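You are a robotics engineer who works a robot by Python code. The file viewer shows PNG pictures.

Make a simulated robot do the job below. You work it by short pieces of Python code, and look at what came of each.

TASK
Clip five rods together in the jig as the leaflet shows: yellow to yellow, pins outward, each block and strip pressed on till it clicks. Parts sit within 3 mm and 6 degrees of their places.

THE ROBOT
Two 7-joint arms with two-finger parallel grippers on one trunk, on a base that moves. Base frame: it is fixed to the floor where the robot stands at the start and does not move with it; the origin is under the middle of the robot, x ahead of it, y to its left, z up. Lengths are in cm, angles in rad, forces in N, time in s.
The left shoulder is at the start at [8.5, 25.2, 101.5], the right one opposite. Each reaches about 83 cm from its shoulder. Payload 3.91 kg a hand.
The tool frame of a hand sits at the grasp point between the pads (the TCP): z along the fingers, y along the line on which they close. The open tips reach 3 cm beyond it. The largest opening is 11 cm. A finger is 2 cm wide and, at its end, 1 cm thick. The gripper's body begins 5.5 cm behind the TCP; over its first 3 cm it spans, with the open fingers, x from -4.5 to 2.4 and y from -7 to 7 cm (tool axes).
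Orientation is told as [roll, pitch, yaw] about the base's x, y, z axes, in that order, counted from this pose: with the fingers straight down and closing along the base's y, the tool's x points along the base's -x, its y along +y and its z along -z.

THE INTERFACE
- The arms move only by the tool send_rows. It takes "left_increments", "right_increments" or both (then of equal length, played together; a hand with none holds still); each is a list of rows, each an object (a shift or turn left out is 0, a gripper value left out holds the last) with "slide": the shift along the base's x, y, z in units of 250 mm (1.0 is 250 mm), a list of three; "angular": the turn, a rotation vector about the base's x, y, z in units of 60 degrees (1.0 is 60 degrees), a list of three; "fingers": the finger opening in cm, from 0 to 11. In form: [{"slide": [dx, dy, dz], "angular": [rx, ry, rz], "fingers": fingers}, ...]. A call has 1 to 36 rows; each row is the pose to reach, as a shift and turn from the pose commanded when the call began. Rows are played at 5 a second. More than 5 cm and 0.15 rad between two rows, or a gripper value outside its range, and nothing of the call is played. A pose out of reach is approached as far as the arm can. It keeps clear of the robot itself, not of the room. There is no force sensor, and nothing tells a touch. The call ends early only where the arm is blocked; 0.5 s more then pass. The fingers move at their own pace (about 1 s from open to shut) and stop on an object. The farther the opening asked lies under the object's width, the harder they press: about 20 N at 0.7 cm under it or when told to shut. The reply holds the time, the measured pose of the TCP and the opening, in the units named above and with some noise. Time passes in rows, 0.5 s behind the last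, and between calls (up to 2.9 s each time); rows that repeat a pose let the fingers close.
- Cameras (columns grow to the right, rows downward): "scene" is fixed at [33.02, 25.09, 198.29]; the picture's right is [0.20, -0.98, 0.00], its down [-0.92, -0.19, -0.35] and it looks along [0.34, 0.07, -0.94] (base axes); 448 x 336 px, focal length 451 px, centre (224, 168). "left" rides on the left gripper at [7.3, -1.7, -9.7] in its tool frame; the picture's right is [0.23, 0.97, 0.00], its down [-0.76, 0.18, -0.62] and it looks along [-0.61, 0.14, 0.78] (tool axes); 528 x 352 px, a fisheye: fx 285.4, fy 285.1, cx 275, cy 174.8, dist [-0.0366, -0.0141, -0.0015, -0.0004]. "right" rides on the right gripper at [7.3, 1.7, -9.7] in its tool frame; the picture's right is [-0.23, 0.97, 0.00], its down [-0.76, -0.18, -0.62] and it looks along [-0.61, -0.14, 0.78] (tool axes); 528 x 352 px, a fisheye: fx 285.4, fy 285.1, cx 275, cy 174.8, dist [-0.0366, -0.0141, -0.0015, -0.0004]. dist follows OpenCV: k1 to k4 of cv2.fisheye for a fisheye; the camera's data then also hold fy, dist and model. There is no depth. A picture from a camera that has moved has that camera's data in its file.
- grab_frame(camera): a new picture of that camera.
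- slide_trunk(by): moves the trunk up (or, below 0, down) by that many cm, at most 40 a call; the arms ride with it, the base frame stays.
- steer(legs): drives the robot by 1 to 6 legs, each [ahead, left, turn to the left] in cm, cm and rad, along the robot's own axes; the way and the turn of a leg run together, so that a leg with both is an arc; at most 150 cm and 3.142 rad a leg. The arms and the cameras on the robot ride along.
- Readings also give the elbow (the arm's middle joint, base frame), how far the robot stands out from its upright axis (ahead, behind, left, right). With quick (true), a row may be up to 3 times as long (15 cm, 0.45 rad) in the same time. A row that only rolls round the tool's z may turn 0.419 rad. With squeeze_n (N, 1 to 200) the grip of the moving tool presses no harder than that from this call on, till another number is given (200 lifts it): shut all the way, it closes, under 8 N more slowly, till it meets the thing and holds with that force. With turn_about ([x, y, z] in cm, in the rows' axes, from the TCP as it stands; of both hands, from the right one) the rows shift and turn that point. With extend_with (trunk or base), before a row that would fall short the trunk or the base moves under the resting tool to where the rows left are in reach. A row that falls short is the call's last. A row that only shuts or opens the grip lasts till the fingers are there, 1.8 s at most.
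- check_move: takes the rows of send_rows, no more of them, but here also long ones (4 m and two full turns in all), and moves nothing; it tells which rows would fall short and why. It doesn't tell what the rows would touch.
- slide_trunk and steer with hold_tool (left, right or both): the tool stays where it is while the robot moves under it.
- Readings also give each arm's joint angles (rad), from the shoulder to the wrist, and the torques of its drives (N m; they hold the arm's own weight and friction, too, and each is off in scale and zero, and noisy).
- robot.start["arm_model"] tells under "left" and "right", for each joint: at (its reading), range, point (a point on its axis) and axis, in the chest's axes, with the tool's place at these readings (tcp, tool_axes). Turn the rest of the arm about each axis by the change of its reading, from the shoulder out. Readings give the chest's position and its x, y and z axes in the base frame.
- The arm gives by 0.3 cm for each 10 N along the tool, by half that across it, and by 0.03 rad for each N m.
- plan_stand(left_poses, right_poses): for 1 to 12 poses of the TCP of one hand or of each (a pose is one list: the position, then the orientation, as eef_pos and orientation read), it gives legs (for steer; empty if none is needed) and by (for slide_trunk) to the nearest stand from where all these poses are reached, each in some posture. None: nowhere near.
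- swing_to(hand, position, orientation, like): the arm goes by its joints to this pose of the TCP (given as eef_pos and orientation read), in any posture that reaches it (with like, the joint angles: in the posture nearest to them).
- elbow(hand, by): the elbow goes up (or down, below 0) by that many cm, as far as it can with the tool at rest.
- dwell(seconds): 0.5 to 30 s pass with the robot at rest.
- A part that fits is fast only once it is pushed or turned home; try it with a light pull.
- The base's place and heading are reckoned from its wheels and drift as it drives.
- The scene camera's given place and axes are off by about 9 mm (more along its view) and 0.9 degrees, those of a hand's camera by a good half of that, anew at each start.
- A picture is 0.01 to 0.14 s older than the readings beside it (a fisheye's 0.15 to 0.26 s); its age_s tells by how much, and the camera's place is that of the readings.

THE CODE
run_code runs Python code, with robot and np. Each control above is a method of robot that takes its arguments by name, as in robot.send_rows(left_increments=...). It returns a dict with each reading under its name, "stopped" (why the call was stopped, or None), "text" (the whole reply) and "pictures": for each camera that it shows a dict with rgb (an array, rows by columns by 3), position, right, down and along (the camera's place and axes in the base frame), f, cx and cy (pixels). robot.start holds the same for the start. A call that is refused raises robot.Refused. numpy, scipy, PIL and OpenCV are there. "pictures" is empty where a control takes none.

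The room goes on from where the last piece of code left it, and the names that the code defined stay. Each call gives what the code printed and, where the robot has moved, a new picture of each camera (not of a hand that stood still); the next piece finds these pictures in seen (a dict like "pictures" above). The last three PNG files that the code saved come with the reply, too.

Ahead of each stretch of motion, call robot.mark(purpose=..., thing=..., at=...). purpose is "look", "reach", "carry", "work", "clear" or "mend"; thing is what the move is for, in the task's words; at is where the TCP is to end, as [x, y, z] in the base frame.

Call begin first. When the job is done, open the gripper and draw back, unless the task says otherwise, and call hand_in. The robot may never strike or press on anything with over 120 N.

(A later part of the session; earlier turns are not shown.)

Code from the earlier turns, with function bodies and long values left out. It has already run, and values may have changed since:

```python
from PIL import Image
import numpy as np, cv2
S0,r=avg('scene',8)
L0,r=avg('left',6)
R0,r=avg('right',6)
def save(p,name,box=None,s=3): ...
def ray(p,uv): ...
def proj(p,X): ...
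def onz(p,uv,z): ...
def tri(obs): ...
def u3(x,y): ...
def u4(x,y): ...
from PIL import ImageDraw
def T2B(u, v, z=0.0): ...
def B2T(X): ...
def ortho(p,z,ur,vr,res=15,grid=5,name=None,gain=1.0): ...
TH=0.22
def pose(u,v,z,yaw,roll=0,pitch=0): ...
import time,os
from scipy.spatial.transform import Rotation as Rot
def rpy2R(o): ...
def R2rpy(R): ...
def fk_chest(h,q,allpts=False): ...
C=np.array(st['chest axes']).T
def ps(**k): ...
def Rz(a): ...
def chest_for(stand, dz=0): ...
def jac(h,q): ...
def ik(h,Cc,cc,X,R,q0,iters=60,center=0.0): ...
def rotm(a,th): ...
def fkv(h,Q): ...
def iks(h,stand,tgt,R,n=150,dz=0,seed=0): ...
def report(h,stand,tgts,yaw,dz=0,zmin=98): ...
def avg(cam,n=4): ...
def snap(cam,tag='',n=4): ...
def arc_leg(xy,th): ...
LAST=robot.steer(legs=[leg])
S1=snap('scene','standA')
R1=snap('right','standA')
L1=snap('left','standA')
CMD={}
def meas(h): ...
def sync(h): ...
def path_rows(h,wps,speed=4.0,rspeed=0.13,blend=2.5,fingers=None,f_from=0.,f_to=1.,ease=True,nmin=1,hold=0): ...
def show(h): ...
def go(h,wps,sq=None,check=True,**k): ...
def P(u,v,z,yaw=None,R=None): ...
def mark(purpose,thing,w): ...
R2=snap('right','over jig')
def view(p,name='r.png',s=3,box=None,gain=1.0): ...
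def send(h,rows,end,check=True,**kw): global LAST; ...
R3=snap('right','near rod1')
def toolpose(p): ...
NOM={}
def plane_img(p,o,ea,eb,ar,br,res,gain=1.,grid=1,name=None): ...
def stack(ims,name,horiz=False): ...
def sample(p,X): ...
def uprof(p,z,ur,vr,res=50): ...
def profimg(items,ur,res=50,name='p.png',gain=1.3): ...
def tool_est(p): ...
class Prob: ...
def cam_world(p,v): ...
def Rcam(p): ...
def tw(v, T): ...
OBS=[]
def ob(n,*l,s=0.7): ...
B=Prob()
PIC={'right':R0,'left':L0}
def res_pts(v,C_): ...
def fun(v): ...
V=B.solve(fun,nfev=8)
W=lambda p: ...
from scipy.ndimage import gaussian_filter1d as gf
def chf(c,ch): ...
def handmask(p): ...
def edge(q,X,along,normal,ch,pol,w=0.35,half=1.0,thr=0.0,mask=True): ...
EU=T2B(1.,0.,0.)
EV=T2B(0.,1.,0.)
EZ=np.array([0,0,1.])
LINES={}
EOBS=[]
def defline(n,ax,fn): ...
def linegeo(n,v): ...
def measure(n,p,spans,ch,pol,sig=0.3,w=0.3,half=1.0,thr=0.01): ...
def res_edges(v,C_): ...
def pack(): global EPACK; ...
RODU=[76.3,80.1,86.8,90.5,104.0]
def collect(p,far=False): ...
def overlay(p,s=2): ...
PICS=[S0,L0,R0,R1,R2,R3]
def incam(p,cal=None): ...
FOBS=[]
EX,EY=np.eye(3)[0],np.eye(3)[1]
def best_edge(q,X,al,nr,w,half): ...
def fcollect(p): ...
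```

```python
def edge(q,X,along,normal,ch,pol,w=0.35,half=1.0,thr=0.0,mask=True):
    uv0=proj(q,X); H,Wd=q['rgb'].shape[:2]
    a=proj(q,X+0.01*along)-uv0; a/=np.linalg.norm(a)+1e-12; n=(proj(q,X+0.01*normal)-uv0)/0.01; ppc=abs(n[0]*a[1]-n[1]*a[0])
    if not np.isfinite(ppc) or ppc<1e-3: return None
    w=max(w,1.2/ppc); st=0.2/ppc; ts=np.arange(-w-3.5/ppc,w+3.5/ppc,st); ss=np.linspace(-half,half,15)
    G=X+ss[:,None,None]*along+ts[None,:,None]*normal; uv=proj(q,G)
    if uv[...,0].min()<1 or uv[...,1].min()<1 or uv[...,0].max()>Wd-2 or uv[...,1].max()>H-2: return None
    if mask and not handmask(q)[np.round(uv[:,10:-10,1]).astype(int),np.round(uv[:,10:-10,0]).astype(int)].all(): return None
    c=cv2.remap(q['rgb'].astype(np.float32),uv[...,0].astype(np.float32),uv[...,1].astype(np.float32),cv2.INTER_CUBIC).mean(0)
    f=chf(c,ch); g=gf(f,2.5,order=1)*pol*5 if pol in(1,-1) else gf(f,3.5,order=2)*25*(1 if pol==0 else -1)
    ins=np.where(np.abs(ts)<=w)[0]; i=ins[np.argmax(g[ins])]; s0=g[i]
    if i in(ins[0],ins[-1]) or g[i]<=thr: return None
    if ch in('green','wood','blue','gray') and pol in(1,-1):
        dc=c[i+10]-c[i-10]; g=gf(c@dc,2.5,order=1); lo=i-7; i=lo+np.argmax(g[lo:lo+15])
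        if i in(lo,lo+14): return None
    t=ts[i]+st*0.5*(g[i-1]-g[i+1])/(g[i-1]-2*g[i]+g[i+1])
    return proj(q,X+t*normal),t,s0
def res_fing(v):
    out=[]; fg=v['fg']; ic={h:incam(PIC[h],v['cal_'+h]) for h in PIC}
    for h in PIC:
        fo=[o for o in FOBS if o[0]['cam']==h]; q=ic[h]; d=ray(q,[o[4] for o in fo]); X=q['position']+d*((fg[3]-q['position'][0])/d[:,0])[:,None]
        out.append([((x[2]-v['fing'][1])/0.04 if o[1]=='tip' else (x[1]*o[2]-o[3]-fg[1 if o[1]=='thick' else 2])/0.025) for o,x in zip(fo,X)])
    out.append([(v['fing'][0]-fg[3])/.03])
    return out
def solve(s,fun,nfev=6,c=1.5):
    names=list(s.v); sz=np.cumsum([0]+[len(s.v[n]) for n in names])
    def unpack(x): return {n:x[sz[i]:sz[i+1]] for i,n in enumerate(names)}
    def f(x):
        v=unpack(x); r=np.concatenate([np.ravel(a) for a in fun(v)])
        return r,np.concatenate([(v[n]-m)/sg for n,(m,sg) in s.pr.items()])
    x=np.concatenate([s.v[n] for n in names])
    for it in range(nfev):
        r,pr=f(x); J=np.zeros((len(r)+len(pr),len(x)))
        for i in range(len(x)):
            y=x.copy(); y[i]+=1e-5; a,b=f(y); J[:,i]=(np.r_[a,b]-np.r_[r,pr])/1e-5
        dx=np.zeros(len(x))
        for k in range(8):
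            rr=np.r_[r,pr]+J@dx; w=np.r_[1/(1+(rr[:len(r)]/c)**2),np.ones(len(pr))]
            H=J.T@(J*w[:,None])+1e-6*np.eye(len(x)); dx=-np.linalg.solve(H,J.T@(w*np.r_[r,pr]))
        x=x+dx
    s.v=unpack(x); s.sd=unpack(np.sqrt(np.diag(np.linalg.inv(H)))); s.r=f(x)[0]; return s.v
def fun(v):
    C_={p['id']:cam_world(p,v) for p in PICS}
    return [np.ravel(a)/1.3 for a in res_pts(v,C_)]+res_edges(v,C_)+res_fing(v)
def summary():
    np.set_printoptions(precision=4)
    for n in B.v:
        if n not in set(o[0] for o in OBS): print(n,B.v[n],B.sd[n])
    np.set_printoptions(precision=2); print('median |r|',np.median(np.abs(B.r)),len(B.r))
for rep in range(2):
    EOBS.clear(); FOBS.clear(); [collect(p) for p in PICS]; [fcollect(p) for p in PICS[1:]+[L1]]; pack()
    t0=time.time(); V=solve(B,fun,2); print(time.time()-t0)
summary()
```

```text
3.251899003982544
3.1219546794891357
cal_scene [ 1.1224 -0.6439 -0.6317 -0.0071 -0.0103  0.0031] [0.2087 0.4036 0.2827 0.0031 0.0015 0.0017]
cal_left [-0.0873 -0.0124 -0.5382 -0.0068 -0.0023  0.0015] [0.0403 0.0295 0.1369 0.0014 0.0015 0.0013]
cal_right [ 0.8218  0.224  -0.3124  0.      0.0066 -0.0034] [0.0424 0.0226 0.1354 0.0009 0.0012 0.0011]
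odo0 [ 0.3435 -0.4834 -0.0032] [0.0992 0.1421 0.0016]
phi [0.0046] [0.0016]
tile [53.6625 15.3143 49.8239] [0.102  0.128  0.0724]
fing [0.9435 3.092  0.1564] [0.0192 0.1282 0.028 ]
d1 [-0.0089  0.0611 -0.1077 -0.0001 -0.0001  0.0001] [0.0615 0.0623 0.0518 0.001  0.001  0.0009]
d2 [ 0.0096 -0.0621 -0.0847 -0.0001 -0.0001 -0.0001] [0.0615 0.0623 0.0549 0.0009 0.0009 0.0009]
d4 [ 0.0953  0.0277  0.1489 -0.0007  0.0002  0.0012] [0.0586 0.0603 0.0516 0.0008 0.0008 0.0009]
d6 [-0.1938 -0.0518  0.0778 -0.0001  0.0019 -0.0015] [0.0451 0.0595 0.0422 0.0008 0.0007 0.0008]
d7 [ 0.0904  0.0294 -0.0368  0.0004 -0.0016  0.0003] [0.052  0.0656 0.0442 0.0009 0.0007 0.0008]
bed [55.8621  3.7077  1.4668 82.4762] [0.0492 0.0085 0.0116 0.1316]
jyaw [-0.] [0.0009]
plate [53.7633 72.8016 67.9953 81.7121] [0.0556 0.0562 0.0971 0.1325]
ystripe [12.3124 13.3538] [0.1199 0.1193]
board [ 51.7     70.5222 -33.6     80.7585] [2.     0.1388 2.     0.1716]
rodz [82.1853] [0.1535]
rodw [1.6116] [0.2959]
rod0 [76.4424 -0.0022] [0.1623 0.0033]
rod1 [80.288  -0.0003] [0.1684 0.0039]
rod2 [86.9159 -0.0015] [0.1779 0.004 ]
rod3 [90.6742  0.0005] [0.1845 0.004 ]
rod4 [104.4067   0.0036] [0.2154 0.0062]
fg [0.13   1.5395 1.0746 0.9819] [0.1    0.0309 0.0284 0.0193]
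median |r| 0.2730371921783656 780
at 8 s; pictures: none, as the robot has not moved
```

```python
def resid_table():
    C_={p['id']:cam_world(p,V) for p in PICS}; rs=res_edges(V,C_)
    for (pid,(names,_,sig)),r in zip(EPACK.items(),rs):
        r=r*sig; print(pid,' '.join(f"{n}:{np.median(r[np.array(names)==n]):.1f}" for n in dict.fromkeys(names)))
resid_table()
def TT(X):  # world -> true table frame
    T=B2T(X); a=V['phi'][0]; c,s=np.cos(a),np.sin(a); du=T[...,0]-64; dv=T[...,1]-41
    return np.stack([64+c*du+s*dv,41-s*du+c*dv,T[...,2]],-1)
def vprof(q,z,ur,vr,res=50):
    vs=np.arange(vr[0],vr[1],1/res); us=np.linspace(ur[0],ur[1],12); Vv,U=np.meshgrid(vs,us)
    return vs,sample(q,tw(V,np.stack([U,Vv,z+0*U],-1))).mean(0)
def vimg(items,vr,res=100,gain=1.0,h=75):
    ims=[]
    for q,z,u in items:
        vs,c=vprof(q,z,(u-.45,u+.45),vr,res)
        im=Image.fromarray(np.clip(np.tile(c[None]*gain,(h,1,1)),0,255).astype(np.uint8)); d=ImageDraw.Draw(im)
        g=c.mean(1); d.line([(i,h-1-g[i]/255*h) for i in range(len(g))],fill=(255,0,255))
        for x_ in np.arange(np.ceil(vr[0]),vr[1],0.5):
            x=(x_-vr[0])*res; d.line([(x,0),(x,10)],fill=(255,0,0)); d.text((x+2,2),f'{x_:g}',fill=(255,0,0))
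        d.text((5,20),f"{q['id']} z={z} u={u:.1f}",fill=(0,0,255)); ims.append(np.array(im))
    return np.concatenate(ims,0)
LANE=[V['bed'][0]+k*V['bed'][1] for k in range(5)]
it=[(W(S0),83,u) for u in LANE]+[(W(S0),82.2,V['rod%d'%k][0]) for k in range(5)]
stack([vimg(it+[(W(R0),83,LANE[1]),(W(R0),82.2,76.4),(W(L0),83,LANE[3])],(11.5,19)),vimg(it+[(W(R2),83,LANE[1]),(W(R2),82.2,76.4),(W(R1),83,LANE[1])],(61,68.5))],'a.png',True)
```

```text
0 bN0:-0.0 bF0:-0.1 rF0:0.1 bN1:-0.1 bF1:0.2 rF1:0.1 bN2:-0.0 bF2:0.0 rF2:-0.0 bN3:-0.2 bF3:-0.0 rF3:0.0 bN4:0.1 bF4:0.1 rF4:-0.0 pF:-0.2 pL:-0.1 ysR:-0.0 ysL:-0.0 boL:0.0 tu0:-0.1
1 bN0:-0.4 bF0:0.4 rF0:-0.2 bN1:-0.9 bF1:0.2 bN2:-0.1 bF2:-0.1 bN3:-0.2 bF3:0.3 bN4:0.1 bF4:-0.3 pF:-0.0 pL:0.1 ysR:0.0 ysL:0.2 boL:-0.1 tu0:-0.0 tv-2:0.1 tv-1:-0.1
2 bN0:-0.3 bF0:0.4 bN1:-0.4 bF1:0.4 bN2:-0.7 bF2:0.4 rF2:0.5 bF3:0.3 bF4:0.3 pF:-0.5 ysR:-0.0 ysL:-0.1 tu-1:-0.0 tu0:-0.0 tv-3:-0.1 tv-2:0.0 tv-1:0.1
4 bN0:-0.0 bF0:-0.2 rF0:-0.1 bN1:-0.0 bF1:-0.2 bN2:-0.3 bF2:-0.2 bN3:-0.2 bF3:-0.1 bN4:-0.2 bF4:-0.2 pF:0.0 pL:0.0 boL:0.1 tu-1:0.0 tu0:0.2 tv1:-0.0
6 bN0:0.3 bF0:-0.0 rF0:0.0 bN1:0.4 bF1:-0.2 rF1:0.1 bN2:0.1 bF2:0.1 rF2:-0.1 bN3:-0.7 bF3:0.2 rF3:0.0 bN4:-1.4 bF4:0.3 pN:-0.1 pF:0.1 pL:0.0 boL:0.1 tu-2:0.2 tu-1:0.5 tu0:-0.8 tv1:0.1
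7 bN0:0.0 bF0:-0.3 rF0:-0.3 bN1:0.1 bF1:-0.5 rF1:-0.3 bN2:0.2 bF2:-0.4 rF2:0.2 bN3:0.1 bF3:0.6 rF3:-0.0 bN4:0.5 bF4:-0.3 pN:0.1 pF:0.1 tu-2:0.8 tu-1:-0.3 tu0:0.1 tv1:0.0
at 8 s; pictures: a.png
```

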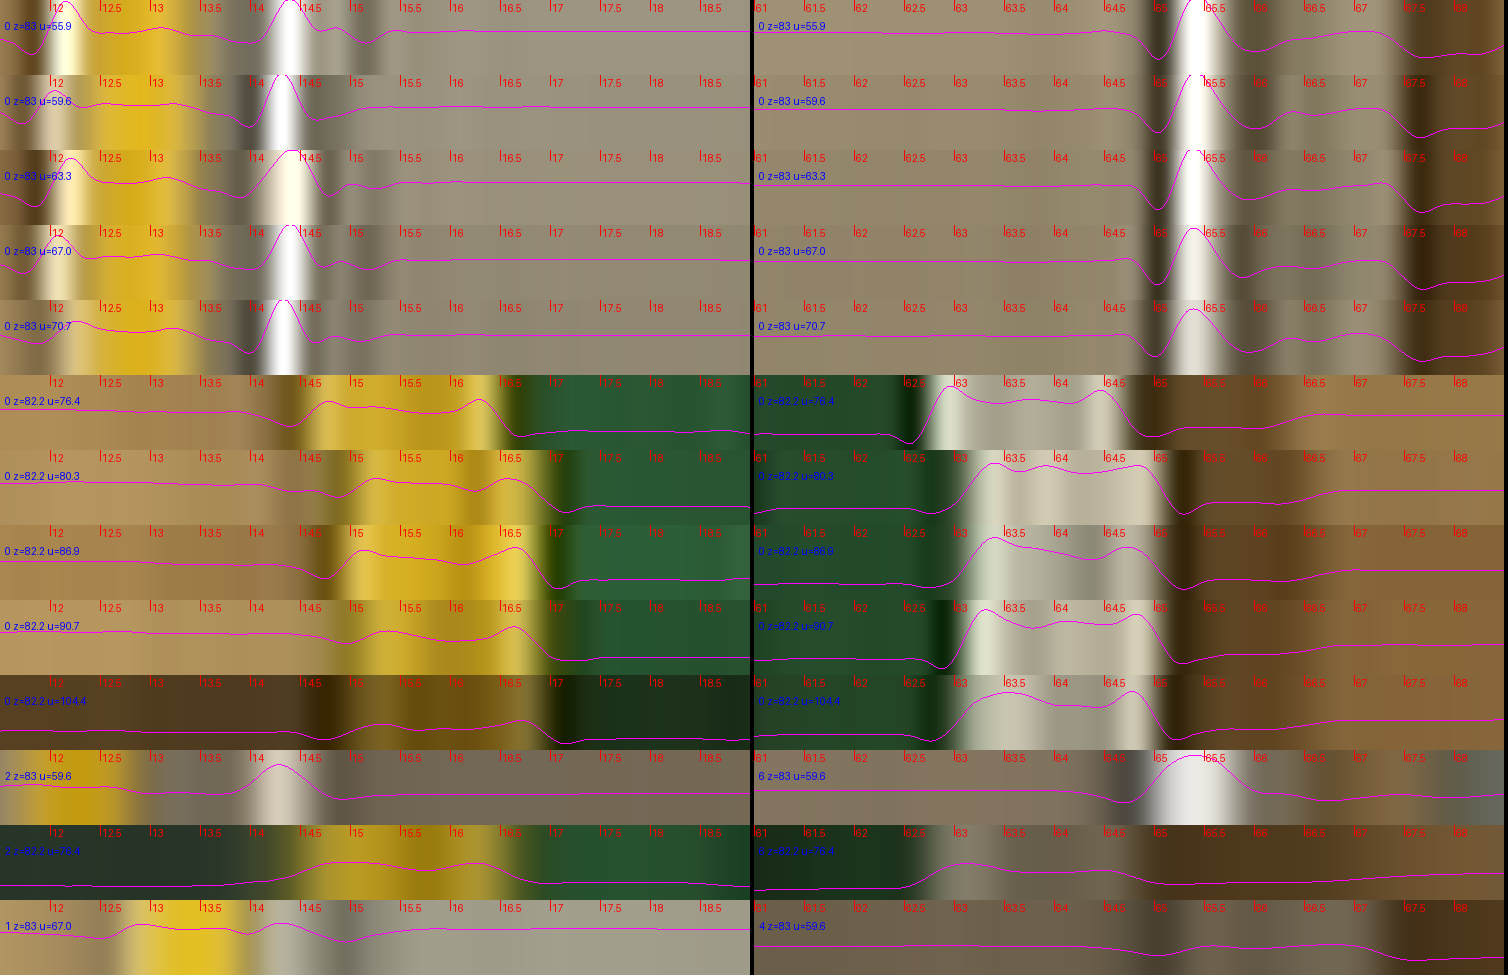

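```python
def uprof(p,z,ur,vr,res=50):
    us=np.arange(ur[0],ur[1],1/res); vs=np.linspace(vr[0],vr[1],30); U,Vv=np.meshgrid(us,vs)
    return us,sample(p,tw(V,np.stack([U,Vv,z+0*U],-1))).mean(0)
profimg([(W(S0),82.2,(38,48)),(W(S0),82.2,(60,62.5)),(W(R0),82.2,(28,33)),(W(R1),82.2,(40,46)),(W(R2),82.2,(42,50)),(W(R3),82.2,(40,48))],(84,115))
stack([ortho(W(p),82.2,(84,115),(50,73),22,grid=2,gain=g) for p,g in((S0,1.2),(R2,1.5),(R3,1.5))],'a.png',True)
view(R2,'b.png',8,(0,130,190,290),1.5)
```

```text
at 8 s; pictures: p.png, a.png, b.png
```

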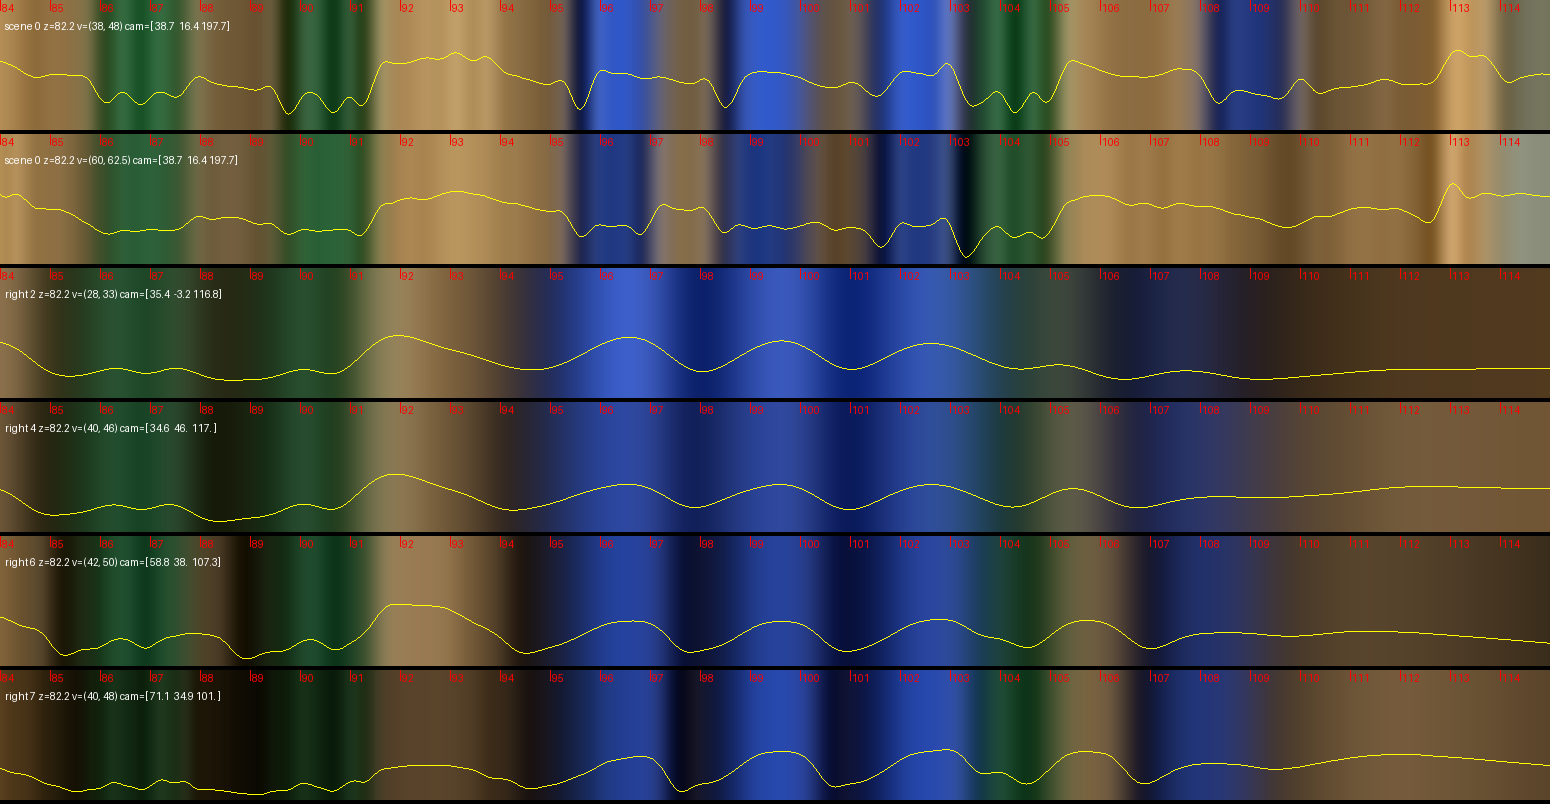

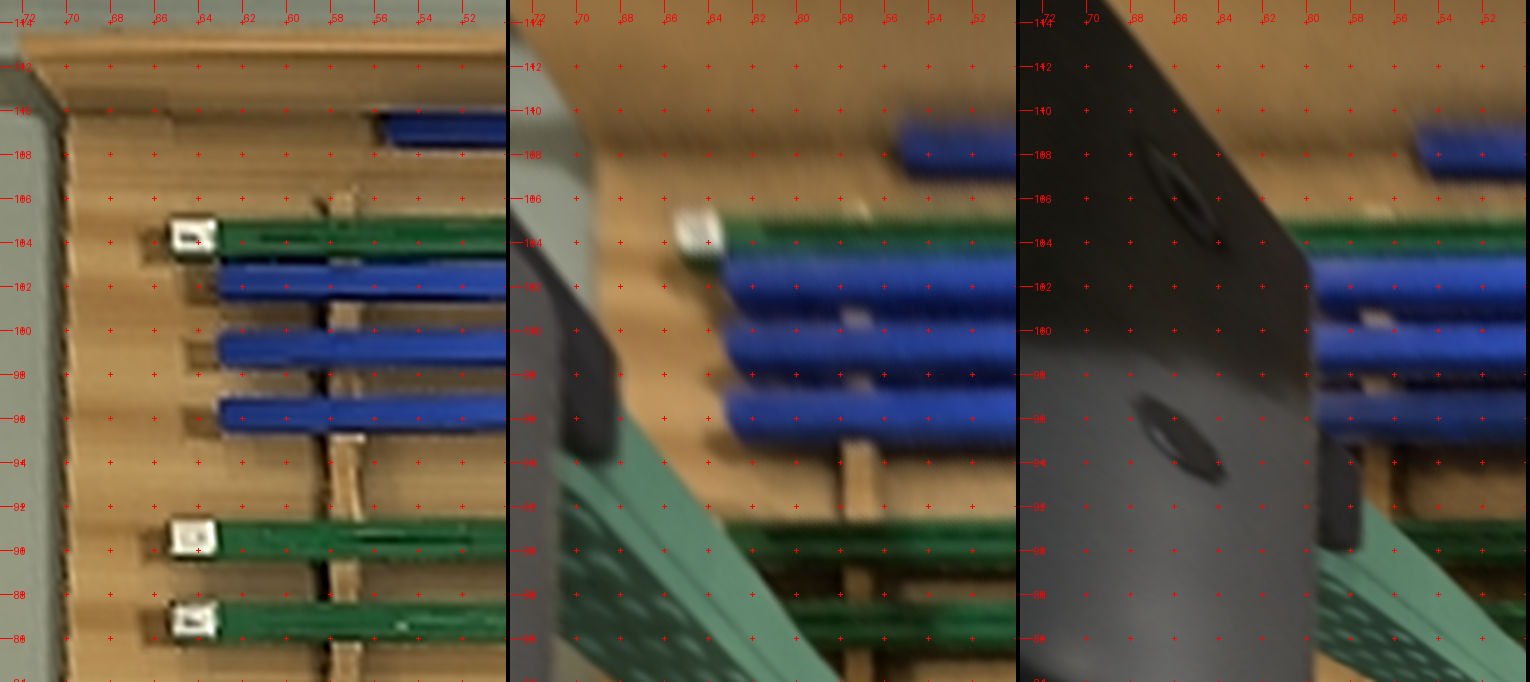

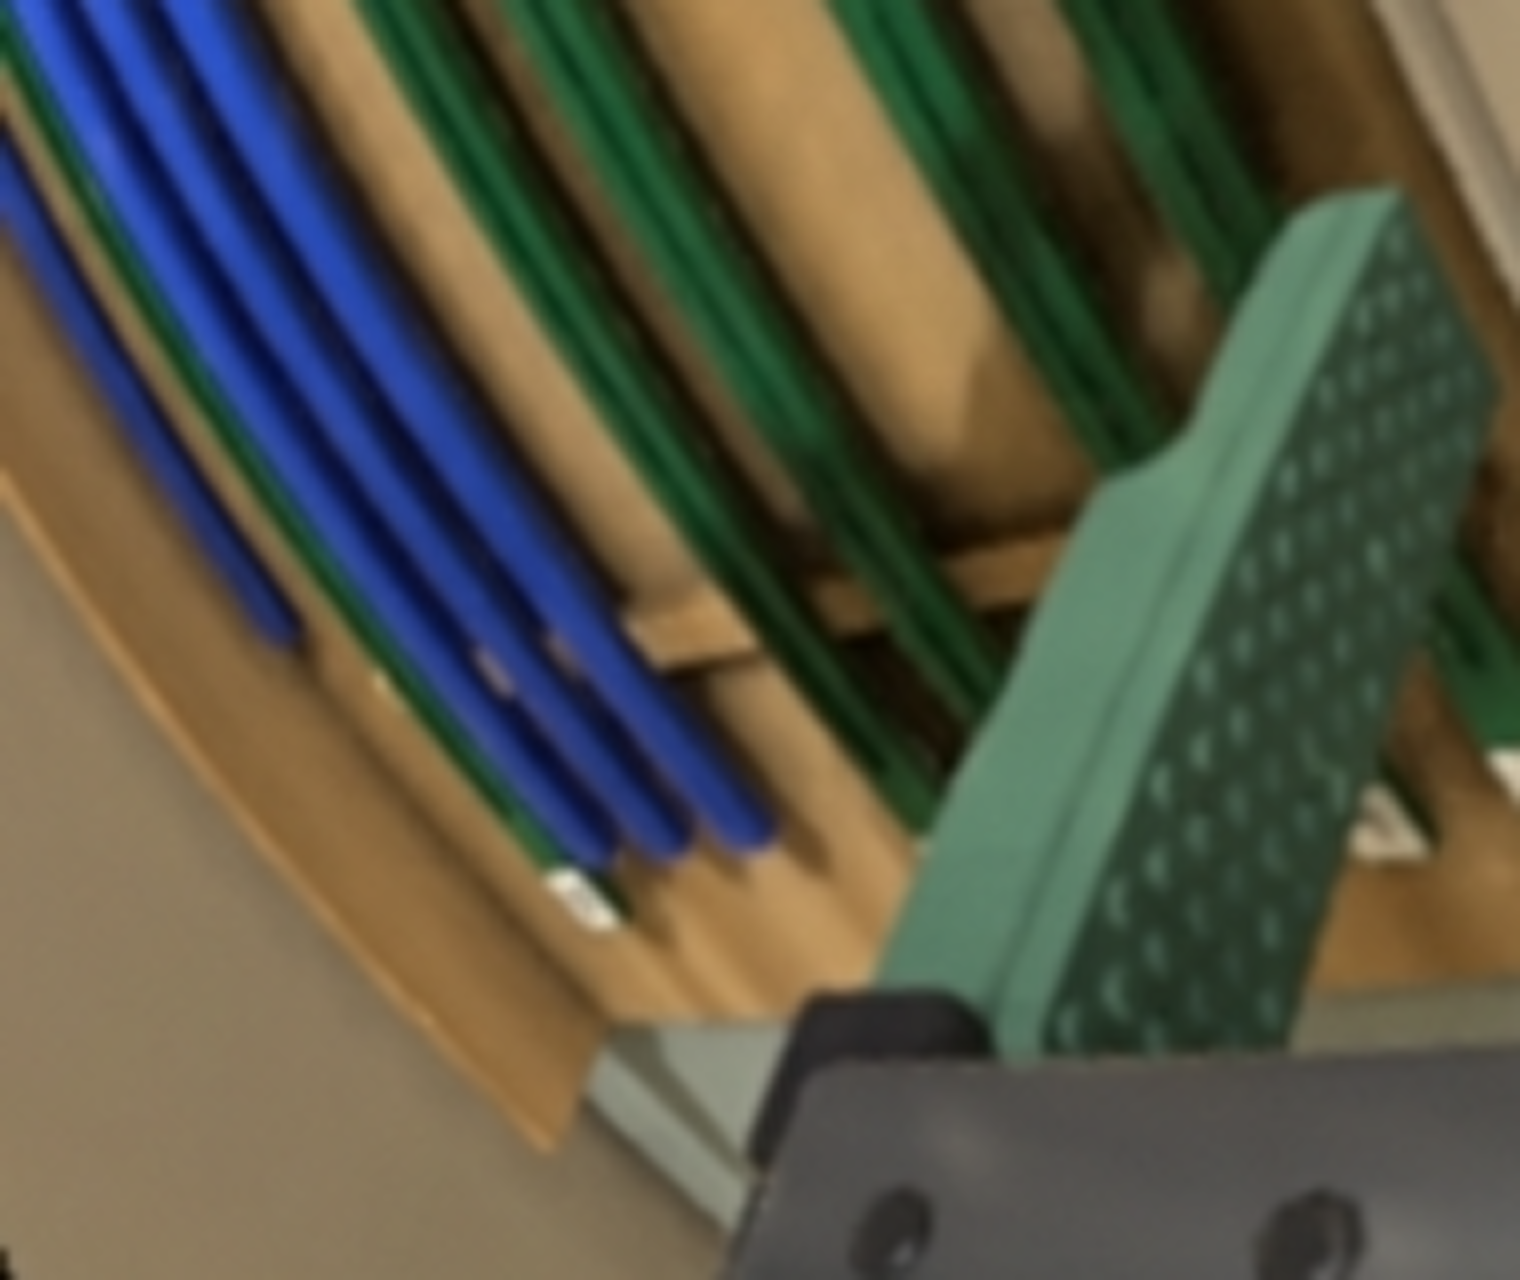

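```python
def P(u,v,z,dyaw=0.,R=None):
    return (tw(V,[u,v,z]), R if R is not None else rpy2R([0,0,TH+V['phi'][0]+np.pi/2+dyaw]))
def show(h):
    X,R=meas(h); Xc,Rc=CMD[h]
    print(f"t={LAST['time_s']} {h} T={TT(X)} err={B2T(X-Xc)} rerr(mrad)={B2T(Rot.from_matrix(R@Rc.T).as_rotvec())*1000} gap={LAST[h+'_finger_gap']} q={LAST[h+'_joint angles']} el={B2T(LAST[h+'_elbow']).round(0)} tq={LAST[h+'_joint torques']}")
go('right',[P(76.44,39.63,86.6)],fingers=2.8,speed=3.0)
R4=snap('right','above rod1')
view(R4,gain=1.4)
q=W(R4)
profimg([(q,82.2,(34,36)),(q,82.2,(36,38)),(q,82.2,(38,39.5)),(W(R3),82.2,(38,42)),(W(R2),82.2,(42,46))],(68,83),100,gain=2.0)
```

```text
t=8.9 right T=[76.22 39.87 86.68] err=[-0.23  0.24  0.08] rerr(mrad)=[ 2.    1.   -6.43] gap=2.79 q=[2.236, 1.201, -1.522, 1.988, 1.632, -1.656, 0.36] el=[ 84.  10. 103.] tq=[14.15, -1.06, 6.98, -0.88, -0.03, -0.06, 0.06]
at 9 s; pictures: scene, right, r.png, p.png
```

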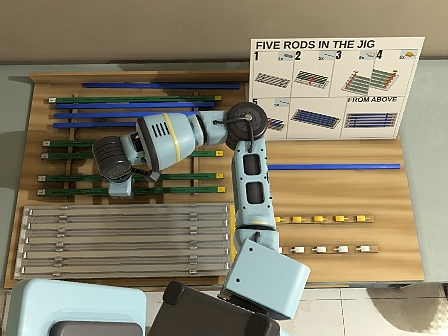

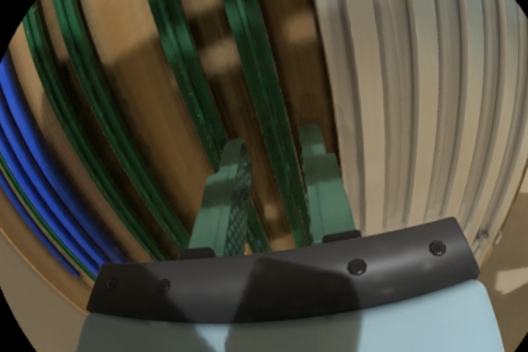

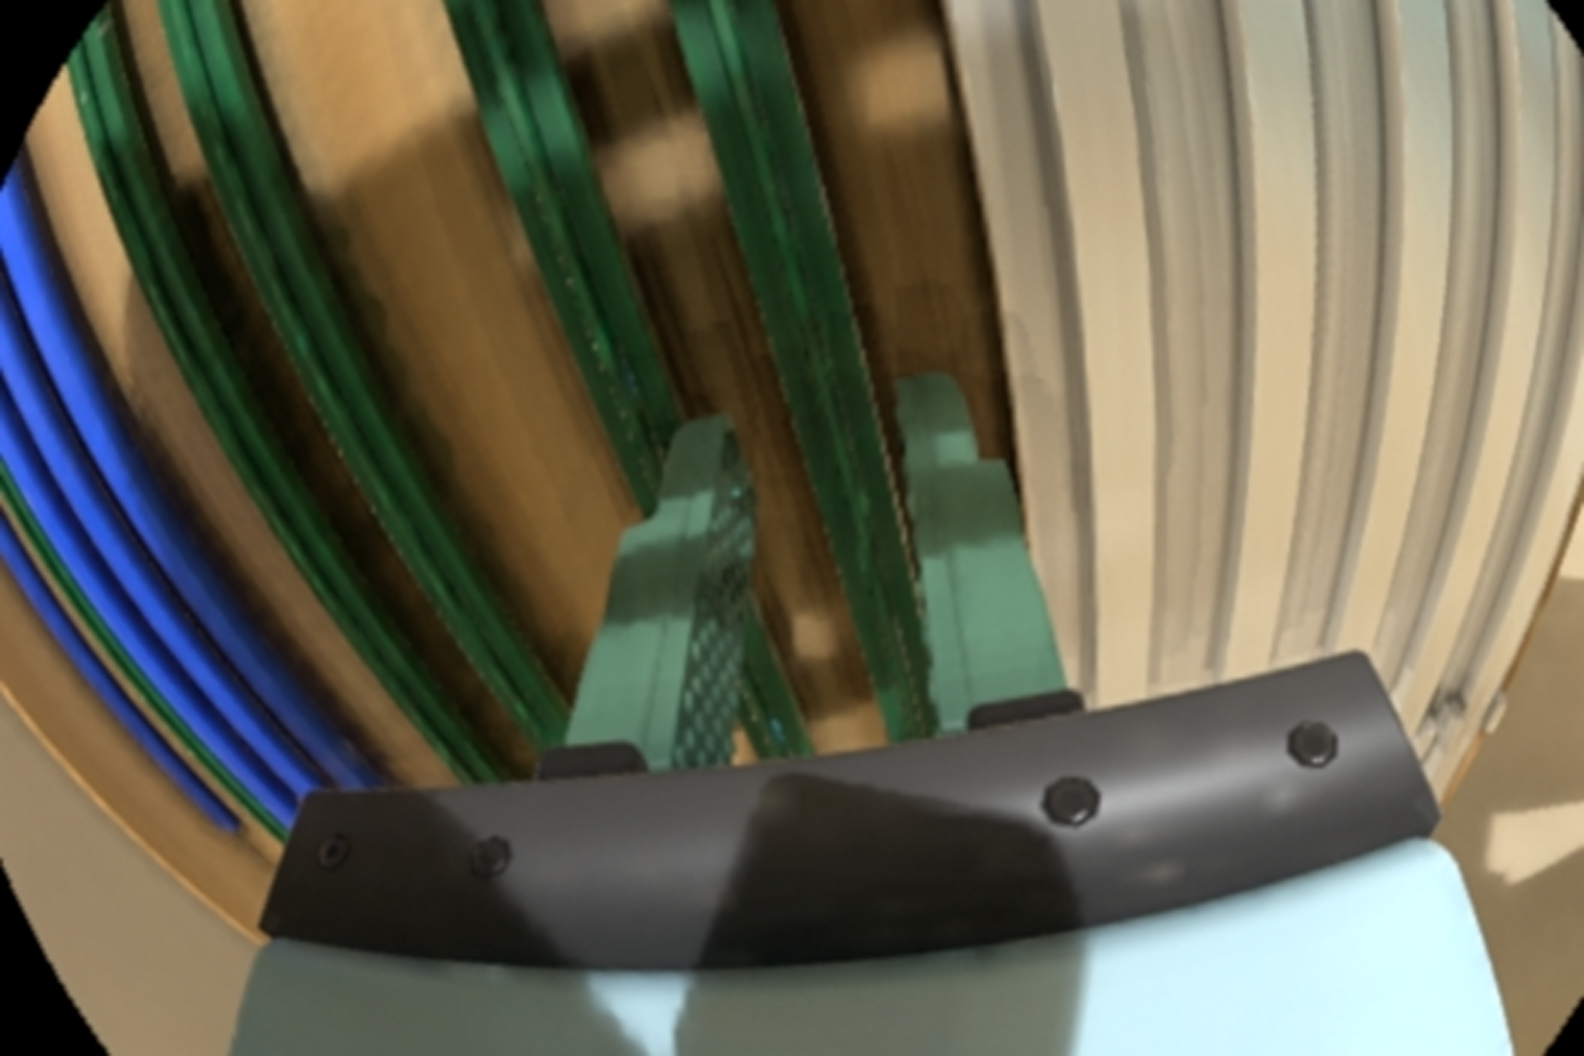

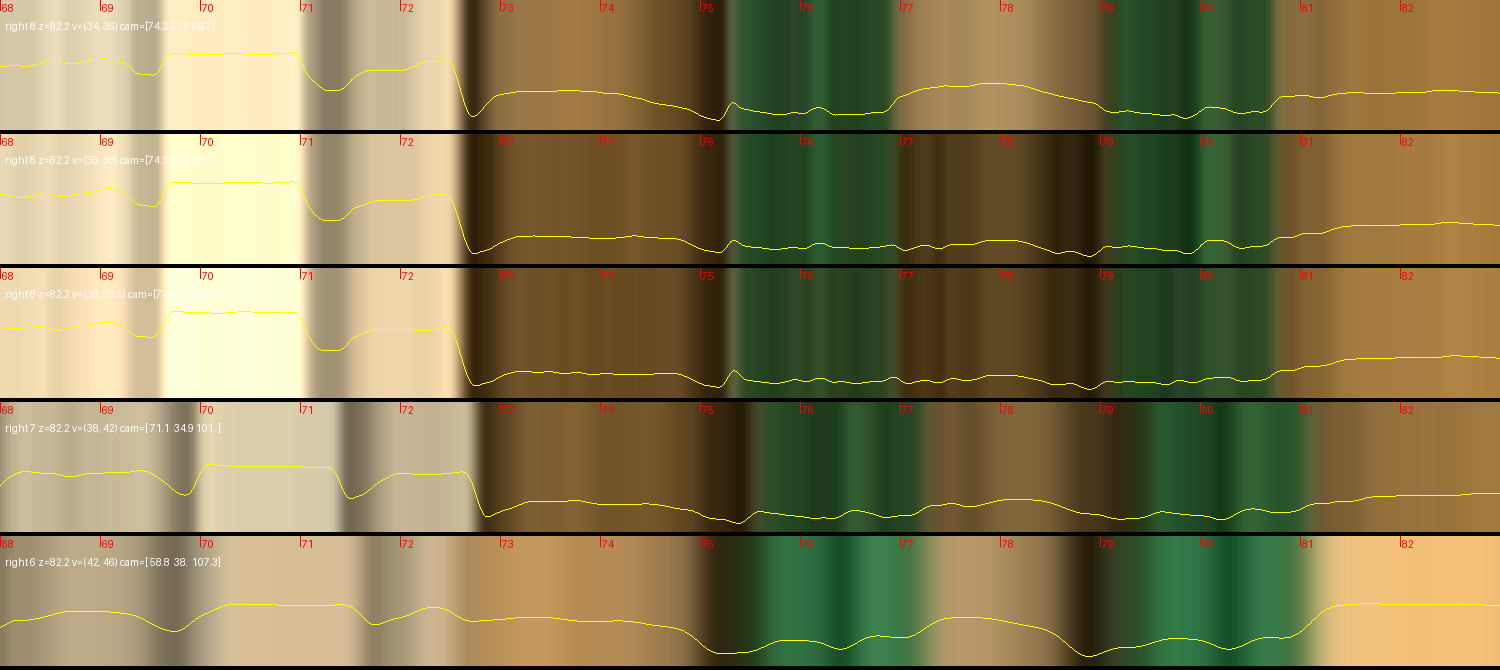

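```python
def tool_from_pic(p,h):
    R=Rcam(p)@NOM[h][1].T; X=p['position']-R@NOM[h][0]
    return TT(X),B2T(Rot.from_matrix(R@P(0,0,0)[1].T).as_rotvec())*1000
for p in (R2,R3,R4):
    X,R=toolpose(p); print(p['id'],'read',TT(X),B2T(Rot.from_matrix(R@P(0,0,0)[1].T).as_rotvec())*1000,'pic',tool_from_pic(p,'right'),p['age_s'])
print('seen',tool_from_pic(seen['right'],'right'),seen['right']['age_s'], LAST['pictures'].keys())
r=robot.grab_frame(camera='right'); p=r['pictures']['right']; print('now',tool_from_pic(p,'right'),p['age_s'],r['taken'])
def shift(a,b,box):
    f=lambda p:cv2.cvtColor(p['rgb'][box[1]:box[3],box[0]:box[2]].astype(np.float32),cv2.COLOR_RGB2GRAY)
    return np.array(cv2.phaseCorrelate(f(a),f(b))[0])
box=(320,0,480,200)
print(shift(R4,p,box),shift(R4,seen['right'],box))
if 'right' in LAST['pictures']: print(shift(R4,LAST['pictures']['right'],box),tool_from_pic(LAST['pictures']['right'],'right'))
def fkpose(rd,h):
    x,y,th=rd['robot x, y, heading']; Cc=Rz(th)@C; cc=np.array([x,y,0])+Rz(th)@np.array([6.85,0,102.7])
    X,A=fk_chest(h,rd[h+'_joint angles']); return Cc@X+cc,Cc@A
for p in (R2,R3,R4):
    X,R=fkpose(p['read'],'right'); print('fk',TT(X),B2T(Rot.from_matrix(R@P(0,0,0)[1].T).as_rotvec())*1000)
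```

```text
6 read [61.02 46.23 97.19] [ 2.    1.   -5.43] pic (array([60.92, 46.17, 97.17]), array([ 2.38,  0.28, -5.6 ])) 0.238
7 read [72.94 43.02 91.04] [-0.    1.   -5.43] pic (array([72.93, 42.87, 91.01]), array([ 0.91,  0.89, -4.66])) 0.225
8 read [76.22 39.87 86.68] [ 2.    1.   -6.43] pic (array([76.29, 39.79, 86.74]), array([ 1.27,  0.54, -5.43])) 0.229
seen (array([76.29, 39.79, 86.74]), array([ 1.27,  0.54, -5.43])) 0.229 dict_keys([])
now (array([76.29, 39.79, 86.74]), array([ 1.27,  0.54, -5.43])) 0.229 
[-0.    0.04] [-0.01  0.  ]
fk [61.09 46.48 96.94] [-1.07  0.44 -8.86]
fk [73.01 43.17 91.22] [ 3.38 -0.35 -6.06]
fk [76.49 39.99 86.28] [-1.76  1.21 -9.21]
at 9 s; pictures: none, as the robot has not moved
```

```python
for p in (R1,R2,R3,R4): print(p['read']['chest position'],p['read']['chest axes'],p['read']['robot x, y, heading'])
Sx=snap('scene','above rod1')
print('head shift',shift(S1,Sx,(5,290,150,336)),'chest',shift(S1,Sx,(160,290,260,336)))
PICS.append(R4); B.add('d%d'%R4['id'],[0.25,0,0,0,0,0],[.07]*3+[.001]*3,np.zeros(6))
for p in (R1,R2,R3,R4): B.pr['d%d'%p['id']]=(np.zeros(6),np.array([.2]*3+[.003]*3))
V=B.v
for rep in range(2):
    EOBS.clear(); FOBS.clear(); [collect(p) for p in PICS]; [fcollect(p) for p in PICS[1:]+[L1]]; pack(); V=solve(B,fun,2)
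summary(); resid_table()
```

```text
[22.67, 23.94, 102.66] [[0.1731, 0.8014, -0.5725], [-0.9775, 0.2111, 0.0], [0.1208, 0.5596, 0.8199]] [21.21, 17.51, 1.356]
[22.76, 23.89, 102.87] [[0.173, 0.8026, -0.5709], [-0.9775, 0.2108, 0.0001], [0.1204, 0.5581, 0.821]] [21.22, 17.52, 1.356]
[22.82, 24.02, 102.54] [[0.1727, 0.8009, -0.5734], [-0.9775, 0.2108, 0.0], [0.1209, 0.5605, 0.8193]] [21.21, 17.52, 1.356]
[22.76, 23.86, 103.02] [[0.1732, 0.8031, -0.5701], [-0.9775, 0.2108, 0.0001], [0.1202, 0.5573, 0.8216]] [21.22, 17.53, 1.356]
head shift [-0.14  0.07] chest [-0.05  0.01]
cal_scene [ 0.9484 -0.6668 -0.5782 -0.0068 -0.0106  0.0016] [0.2357 0.4117 0.2977 0.0031 0.0016 0.0021]
cal_left [-0.0469 -0.0145 -0.5951 -0.0062 -0.0023  0.0017] [0.0321 0.0294 0.136  0.0014 0.0015 0.0013]
cal_right [ 0.8703  0.2497 -0.3522  0.0013  0.006  -0.0029] [0.0341 0.0206 0.1347 0.0011 0.0014 0.0011]
odo0 [ 0.2868 -0.4623 -0.0047] [0.1369 0.1829 0.0021]
phi [0.0033] [0.0021]
tile [53.5917 15.3042 49.9556] [0.1432 0.1796 0.0759]
fing [0.9484 3.1086 0.1823] [0.0191 0.1308 0.0231]
d1 [-0.0115  0.0467 -0.0599 -0.0001 -0.0002  0.0001] [0.0616 0.0637 0.0565 0.001  0.001  0.0009]
d2 [ 0.0121 -0.0477 -0.0198 -0.0004  0.0001 -0.0001] [0.0616 0.0637 0.0576 0.0009 0.0009 0.0009]
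d4 [0.1245 0.0287 0.2113 0.0001 0.003  0.0014] [0.1313 0.1465 0.0894 0.0018 0.0015 0.002 ]
d6 [-0.277  -0.0772  0.1803 -0.0013  0.0041 -0.004 ] [0.1018 0.1404 0.0661 0.0018 0.0014 0.0017]
d7 [-0.0458  0.0618  0.0514  0.0014 -0.0014  0.0003] [0.1085 0.1642 0.0682 0.0019 0.0014 0.0018]
bed [55.755   3.7025  1.4432 82.6379] [0.1022 0.0105 0.0098 0.1363]
jyaw [-0.0005] [0.0009]
plate [53.6406 72.6802 67.962  81.8379] [0.1063 0.1067 0.1579 0.1355]
ystripe [12.3163 13.3541] [0.1648 0.1642]
board [ 51.7     70.5101 -33.6     80.8662] [2.     0.1932 2.     0.1778]
rodz [82.293] [0.1537]
rodw [1.6059] [0.296]
rod0 [76.3362 -0.0016] [0.1831 0.0029]
rod1 [80.1758 -0.0012] [0.1882 0.0036]
rod2 [86.839 -0.001] [0.1973 0.0037]
rod3 [90.5733 -0.    ] [0.2038 0.0037]
rod4 [104.2969   0.0034] [0.236  0.0062]
fg [0.13   1.5723 1.1109 0.9861] [0.1    0.0193 0.0188 0.0191]
d8 [ 0.1547  0.0356  0.1672 -0.0003 -0.0013  0.0016] [0.1137 0.1965 0.0704 0.0022 0.0015 0.002 ]
median |r| 0.2848562472264612 852
0 bN0:-0.1 bF0:-0.0 rF0:0.2 bN1:-0.2 bF1:0.2 rF1:0.1 bN2:-0.1 bF2:0.0 rF2:-0.1 bN3:-0.2 bF3:0.0 rF3:0.0 bN4:0.1 bF4:0.1 rF4:-0.0 pF:-0.2 pL:-0.1 ysR:-0.0 ysL:-0.0 boL:0.0 tu0:-0.0
1 bN0:-0.4 bF0:0.5 rF0:-1.4 bN1:-1.0 bF1:0.4 bN2:-1.0 bF2:0.0 bN3:-0.2 bF3:0.4 bN4:0.1 bF4:-0.3 pF:0.1 pL:0.1 ysR:-0.0 ysL:0.2 boL:-0.1 tu0:-0.0 tv-2:-0.0 tv-1:-0.1
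2 bN0:-0.3 bF0:0.4 bN1:-0.5 bF1:0.4 bN2:-0.8 bF2:0.4 rF2:0.4 bN3:-0.9 bF3:0.4 bN4:-0.9 bF4:0.3 pF:-0.5 ysR:-0.0 ysL:-0.1 tu-1:0.0 tu0:-0.0 tv-3:-0.1 tv-2:-0.0 tv-1:0.1
4 bN0:-0.0 bF0:0.1 rF0:0.0 bN1:0.1 bF1:-0.0 bN2:-0.2 bF2:-0.0 bN3:-0.3 bF3:-0.0 bN4:-0.2 bF4:-0.0 pF:0.1 pL:0.0 boL:0.0 tu-1:-0.0 tu0:0.1 tv1:0.0
6 bN0:0.1 bF0:0.0 rF0:0.1 bN1:0.3 bF1:-0.1 rF1:0.1 bN2:-0.1 bF2:0.1 rF2:-0.3 bN3:-0.8 bF3:0.2 rF3:-0.0 bN4:-1.6 bF4:0.3 pN:-0.1 pF:0.1 pL:0.1 boL:0.0 tu-2:0.1 tu-1:0.3 tu0:-1.1 tv1:0.1
7 bN0:0.1 bF0:-0.1 rF0:-0.4 bN1:0.1 bF1:-0.4 rF1:-0.2 bN2:0.1 bF2:-0.3 rF2:0.2 bN3:0.0 bF3:0.9 rF3:0.1 bN4:0.3 bF4:-0.2 pN:0.2 pF:-0.0 tu-2:1.0 tu-1:-0.2 tu0:0.1 tv1:0.1
8 bF0:0.3 rF0:-0.1 bN1:0.1 bF1:-0.1 rF1:-0.1 bN2:0.1 bF2:-0.2 rF2:0.3 bN3:0.2 bF3:-0.4 rF3:-0.2 bN4:0.4 bF4:-0.2 tu-1:-0.6 tu0:0.7
at 9 s; pictures: none, as the robot has not moved
```

```python
def pose_T(X,R): return TT(X),B2T(Rot.from_matrix(R@P(0,0,0)[1].T).as_rotvec())*1000
print(pose_T(*W(R4)['toolw']), pose_T(*CMD['right']))
def rel(h,du=0,dv=0,dz=0,rot=(0,0,0),base=None):
    X,R=base or CMD[h]; a=TH+V['phi'][0]
    return (X+Rz(a)@np.array([du,dv,dz],float), Rot.from_rotvec(Rz(a)@np.array(rot,float)).as_matrix()@R)
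def grip(h,g,n=1,sq=None):
    rows=[dict(slide=[0,0,0],angular=[0,0,0],fingers=g) for i in range(n)]
    return send(h,rows,CMD[h],False,**({'squeeze_n':sq} if sq else {}))
w=rel('right',-0.07,-0.05,-2.45)
mark('reach','first rod',w)
go('right',[w],speed=1.5)
R5=snap('right','at rod1 open')
grip('right',0.)
R6=snap('right','rod1 gripped')
stack([cv2.resize(np.clip(p['rgb'][0:260,130:410]*1.6,0,255).astype(np.uint8),None,fx=2.8,fy=2.8,interpolation=cv2.INTER_CUBIC) for p in(R5,R6)],'a.png',True)
```

```text
(array([76.41, 39.85, 86.88]), array([ 1.05, -0.38, -3.03])) (array([76.44, 39.65, 86.6 ]), array([0. , 0. , 1.3]))
t=10.2 right T=[76.41 39.67 84.25] err=[0.04 0.07 0.1 ] rerr(mrad)=[-0.    1.   -6.43] gap=2.79 q=[2.187, 1.208, -1.536, 2.0, 1.592, -1.609, 0.361] el=[ 84.  10. 102.] tq=[13.72, -0.59, 7.14, -0.34, -0.1, 0.02, 0.09]
t=10.7 right T=[76.4  39.66 84.24] err=[0.03 0.07 0.09] rerr(mrad)=[-1.   -0.   -0.43] gap=1.54 q=[2.187, 1.208, -1.536, 2.0, 1.592, -1.609, 0.356] el=[ 84.  10. 102.] tq=[13.59, -0.14, 7.39, -0.68, -0.13, -0.07, 0.1]
at 11 s; pictures: scene, right, a.png
```

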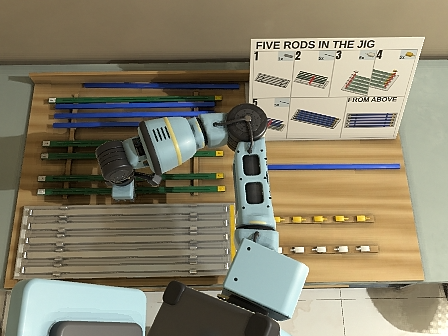

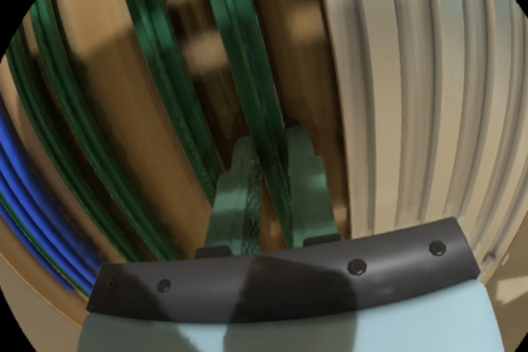

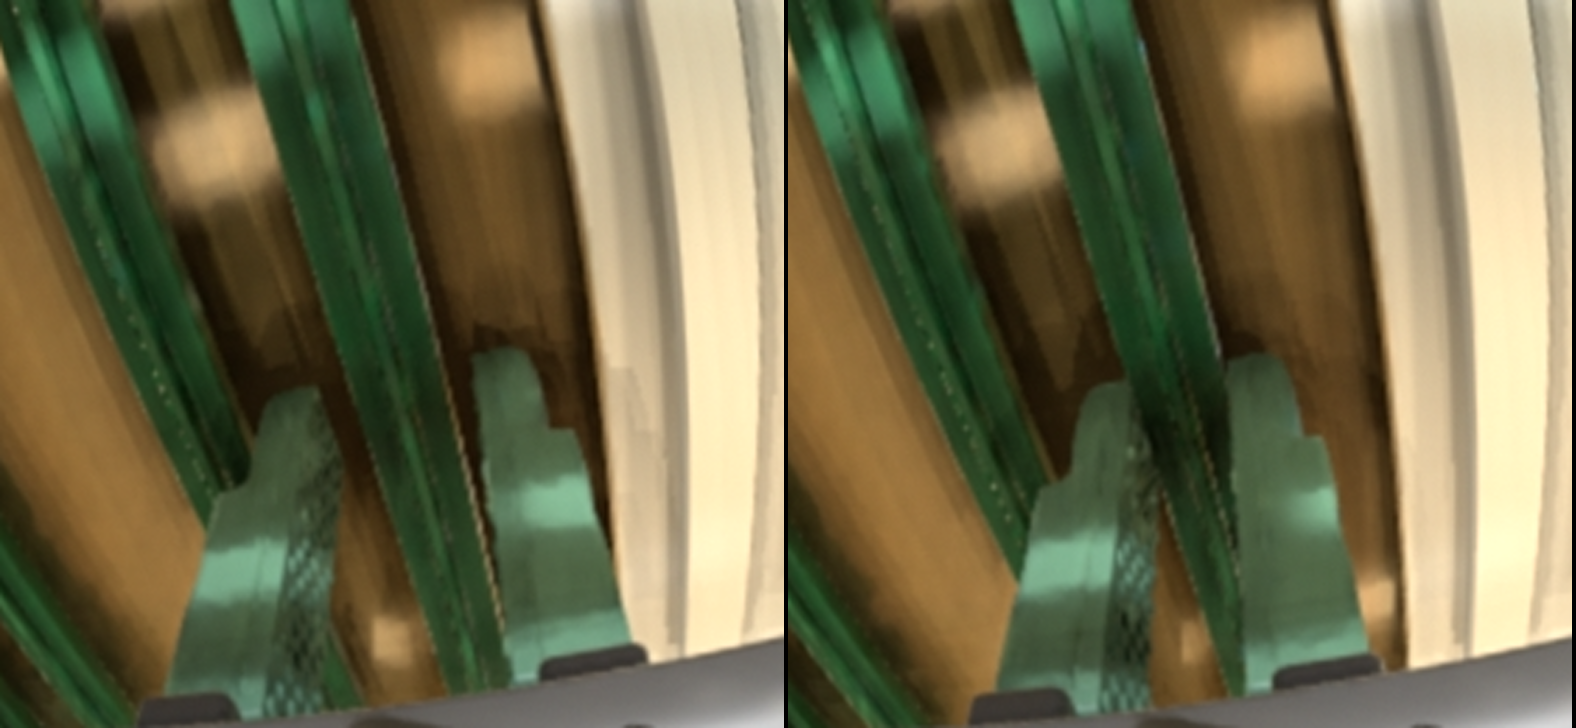

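```python
PICS.append(R5); B.add('d%d'%R5['id'],V['d8'],[.2]*3+[.003]*3,np.zeros(6)); V=B.v
for rep in range(2):
    EOBS.clear(); FOBS.clear(); [collect(p) for p in PICS]; [fcollect(p) for p in PICS[1:]+[L1]]; pack(); V=solve(B,fun,2)
np.set_printoptions(precision=4)
for n in('cal_right','phi','jyaw','bed','plate','board','rodz','rod0','rod1','d6','d7','d8','d%d'%R5['id'],'fing'): print(n,V[n])
np.set_printoptions(precision=2)
print(pose_T(*W(R5)['toolw']))
def yprofs(p,z,xs,yr=(-3,3),res=200,gain=2.5,h=110,half=0.5):
    q=incam(p); ims=[]
    for x in xs:
        ys=np.arange(yr[0],yr[1],1/res); Y,X=np.meshgrid(ys,np.linspace(x-half,x+half,15)); c=sample(q,np.stack([X,Y,z+0*X],-1)).mean(0)
        im=Image.fromarray(np.clip(np.tile(c[None]*gain,(h,1,1)),0,255).astype(np.uint8)); d=ImageDraw.Draw(im)
        g=c.mean(1); d.line([(i,h-1-g[i]*gain/255*h) for i in range(len(g))],fill=(255,255,0))
        for y in np.arange(np.ceil(yr[0]),yr[1],0.5):
            xx=(y-yr[0])*res; d.line([(xx,0),(xx,10)],fill=(255,0,0)); d.text((xx+2,2),f'{y:g}',fill=(255,0,0))
        d.text((5,20),f"{p['id']} x={x} z={z}",fill=(255,255,255)); ims.append(np.array(im))
    return np.concatenate(ims,0)
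stack([yprofs(R5,2.15,(6.5,4.5,2.5)),yprofs(R6,2.15,(6.5,4.5,2.5))],'a.png')
```

```text
cal_right [ 0.8923  0.2481 -0.3889  0.001   0.0063 -0.0031]
phi [0.0033]
jyaw [-0.0006]
bed [55.7229  3.702   1.4331 82.6696]
plate [53.6077 72.6452 67.9245 81.8647]
board [ 51.7     70.4724 -33.6     80.8944]
rodz [82.3083]
rod0 [76.3079  0.0003]
rod1 [80.1434 -0.0007]
d6 [-0.3048 -0.0798  0.1689 -0.0011  0.004  -0.0042]
d7 [-0.0759  0.0628  0.0398  0.0015 -0.0014  0.0004]
d8 [ 0.1261  0.0289  0.1604 -0.0005 -0.0011  0.0013]
d10 [0.089  0.0204 0.0061 0.0006 0.0001 0.0005]
fing [0.9502 3.1236 0.1983]
(array([76.45, 39.62, 84.25]), array([ 1.51, -0.12, -4.31]))
at 11 s; pictures: a.png
```

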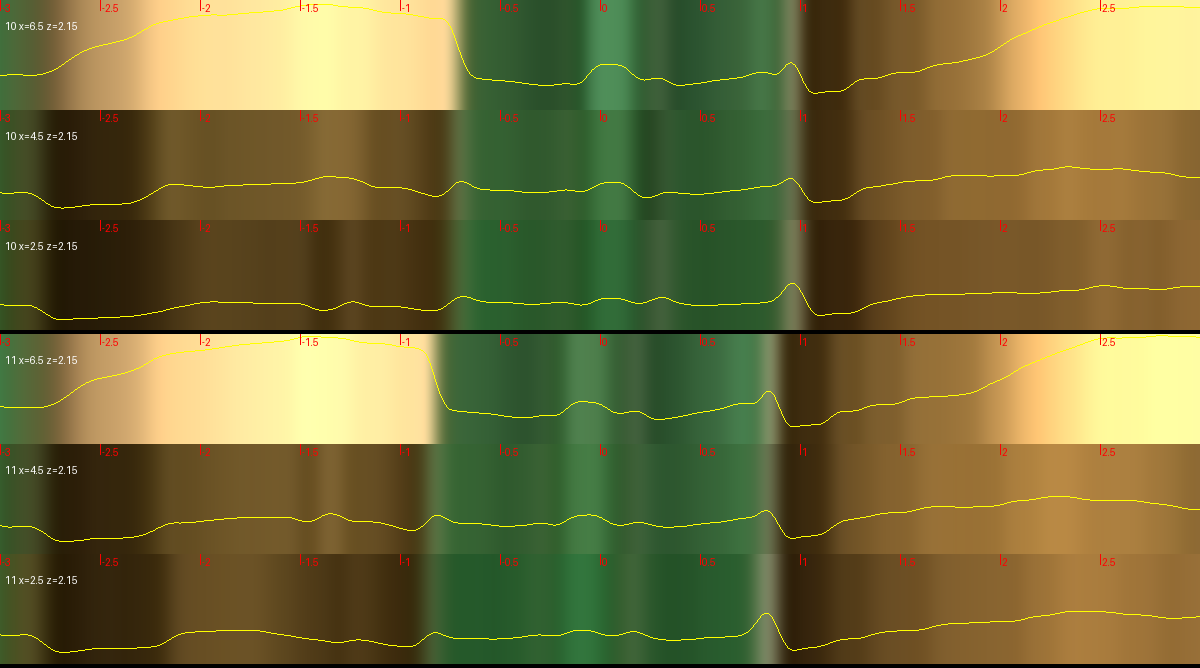

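```python
w=rel('right',55.72-76.31+0.25,0.27,3.1)
mark('carry','first rod',rel('right',0,0,-1.9,base=w))
go('right',[rel('right',0,0,4.8),rel('right',0,0,1.7,base=w),w],speed=3.5,blend=2.0)
R7=snap('right','hover lane1'); S2=snap('scene','hover lane1')
view(R7,gain=1.2)
stack([ortho(W(S2),85.4,(50,75),(8,72),24,grid=2)],'a.png')
```

```text
t=13.2 right T=[55.96 39.99 87.45] err=[-0.08  0.12  0.2 ] rerr(mrad)=[-1.   -0.   -0.43] gap=1.53 q=[2.307, 0.813, -1.525, 2.309, 1.726, -1.613, 1.065] el=[ 81.  23. 105.] tq=[14.64, -0.36, 6.48, -1.44, -0.06, -0.04, -0.03]
at 13 s; pictures: scene, right, r.png, a.png
```

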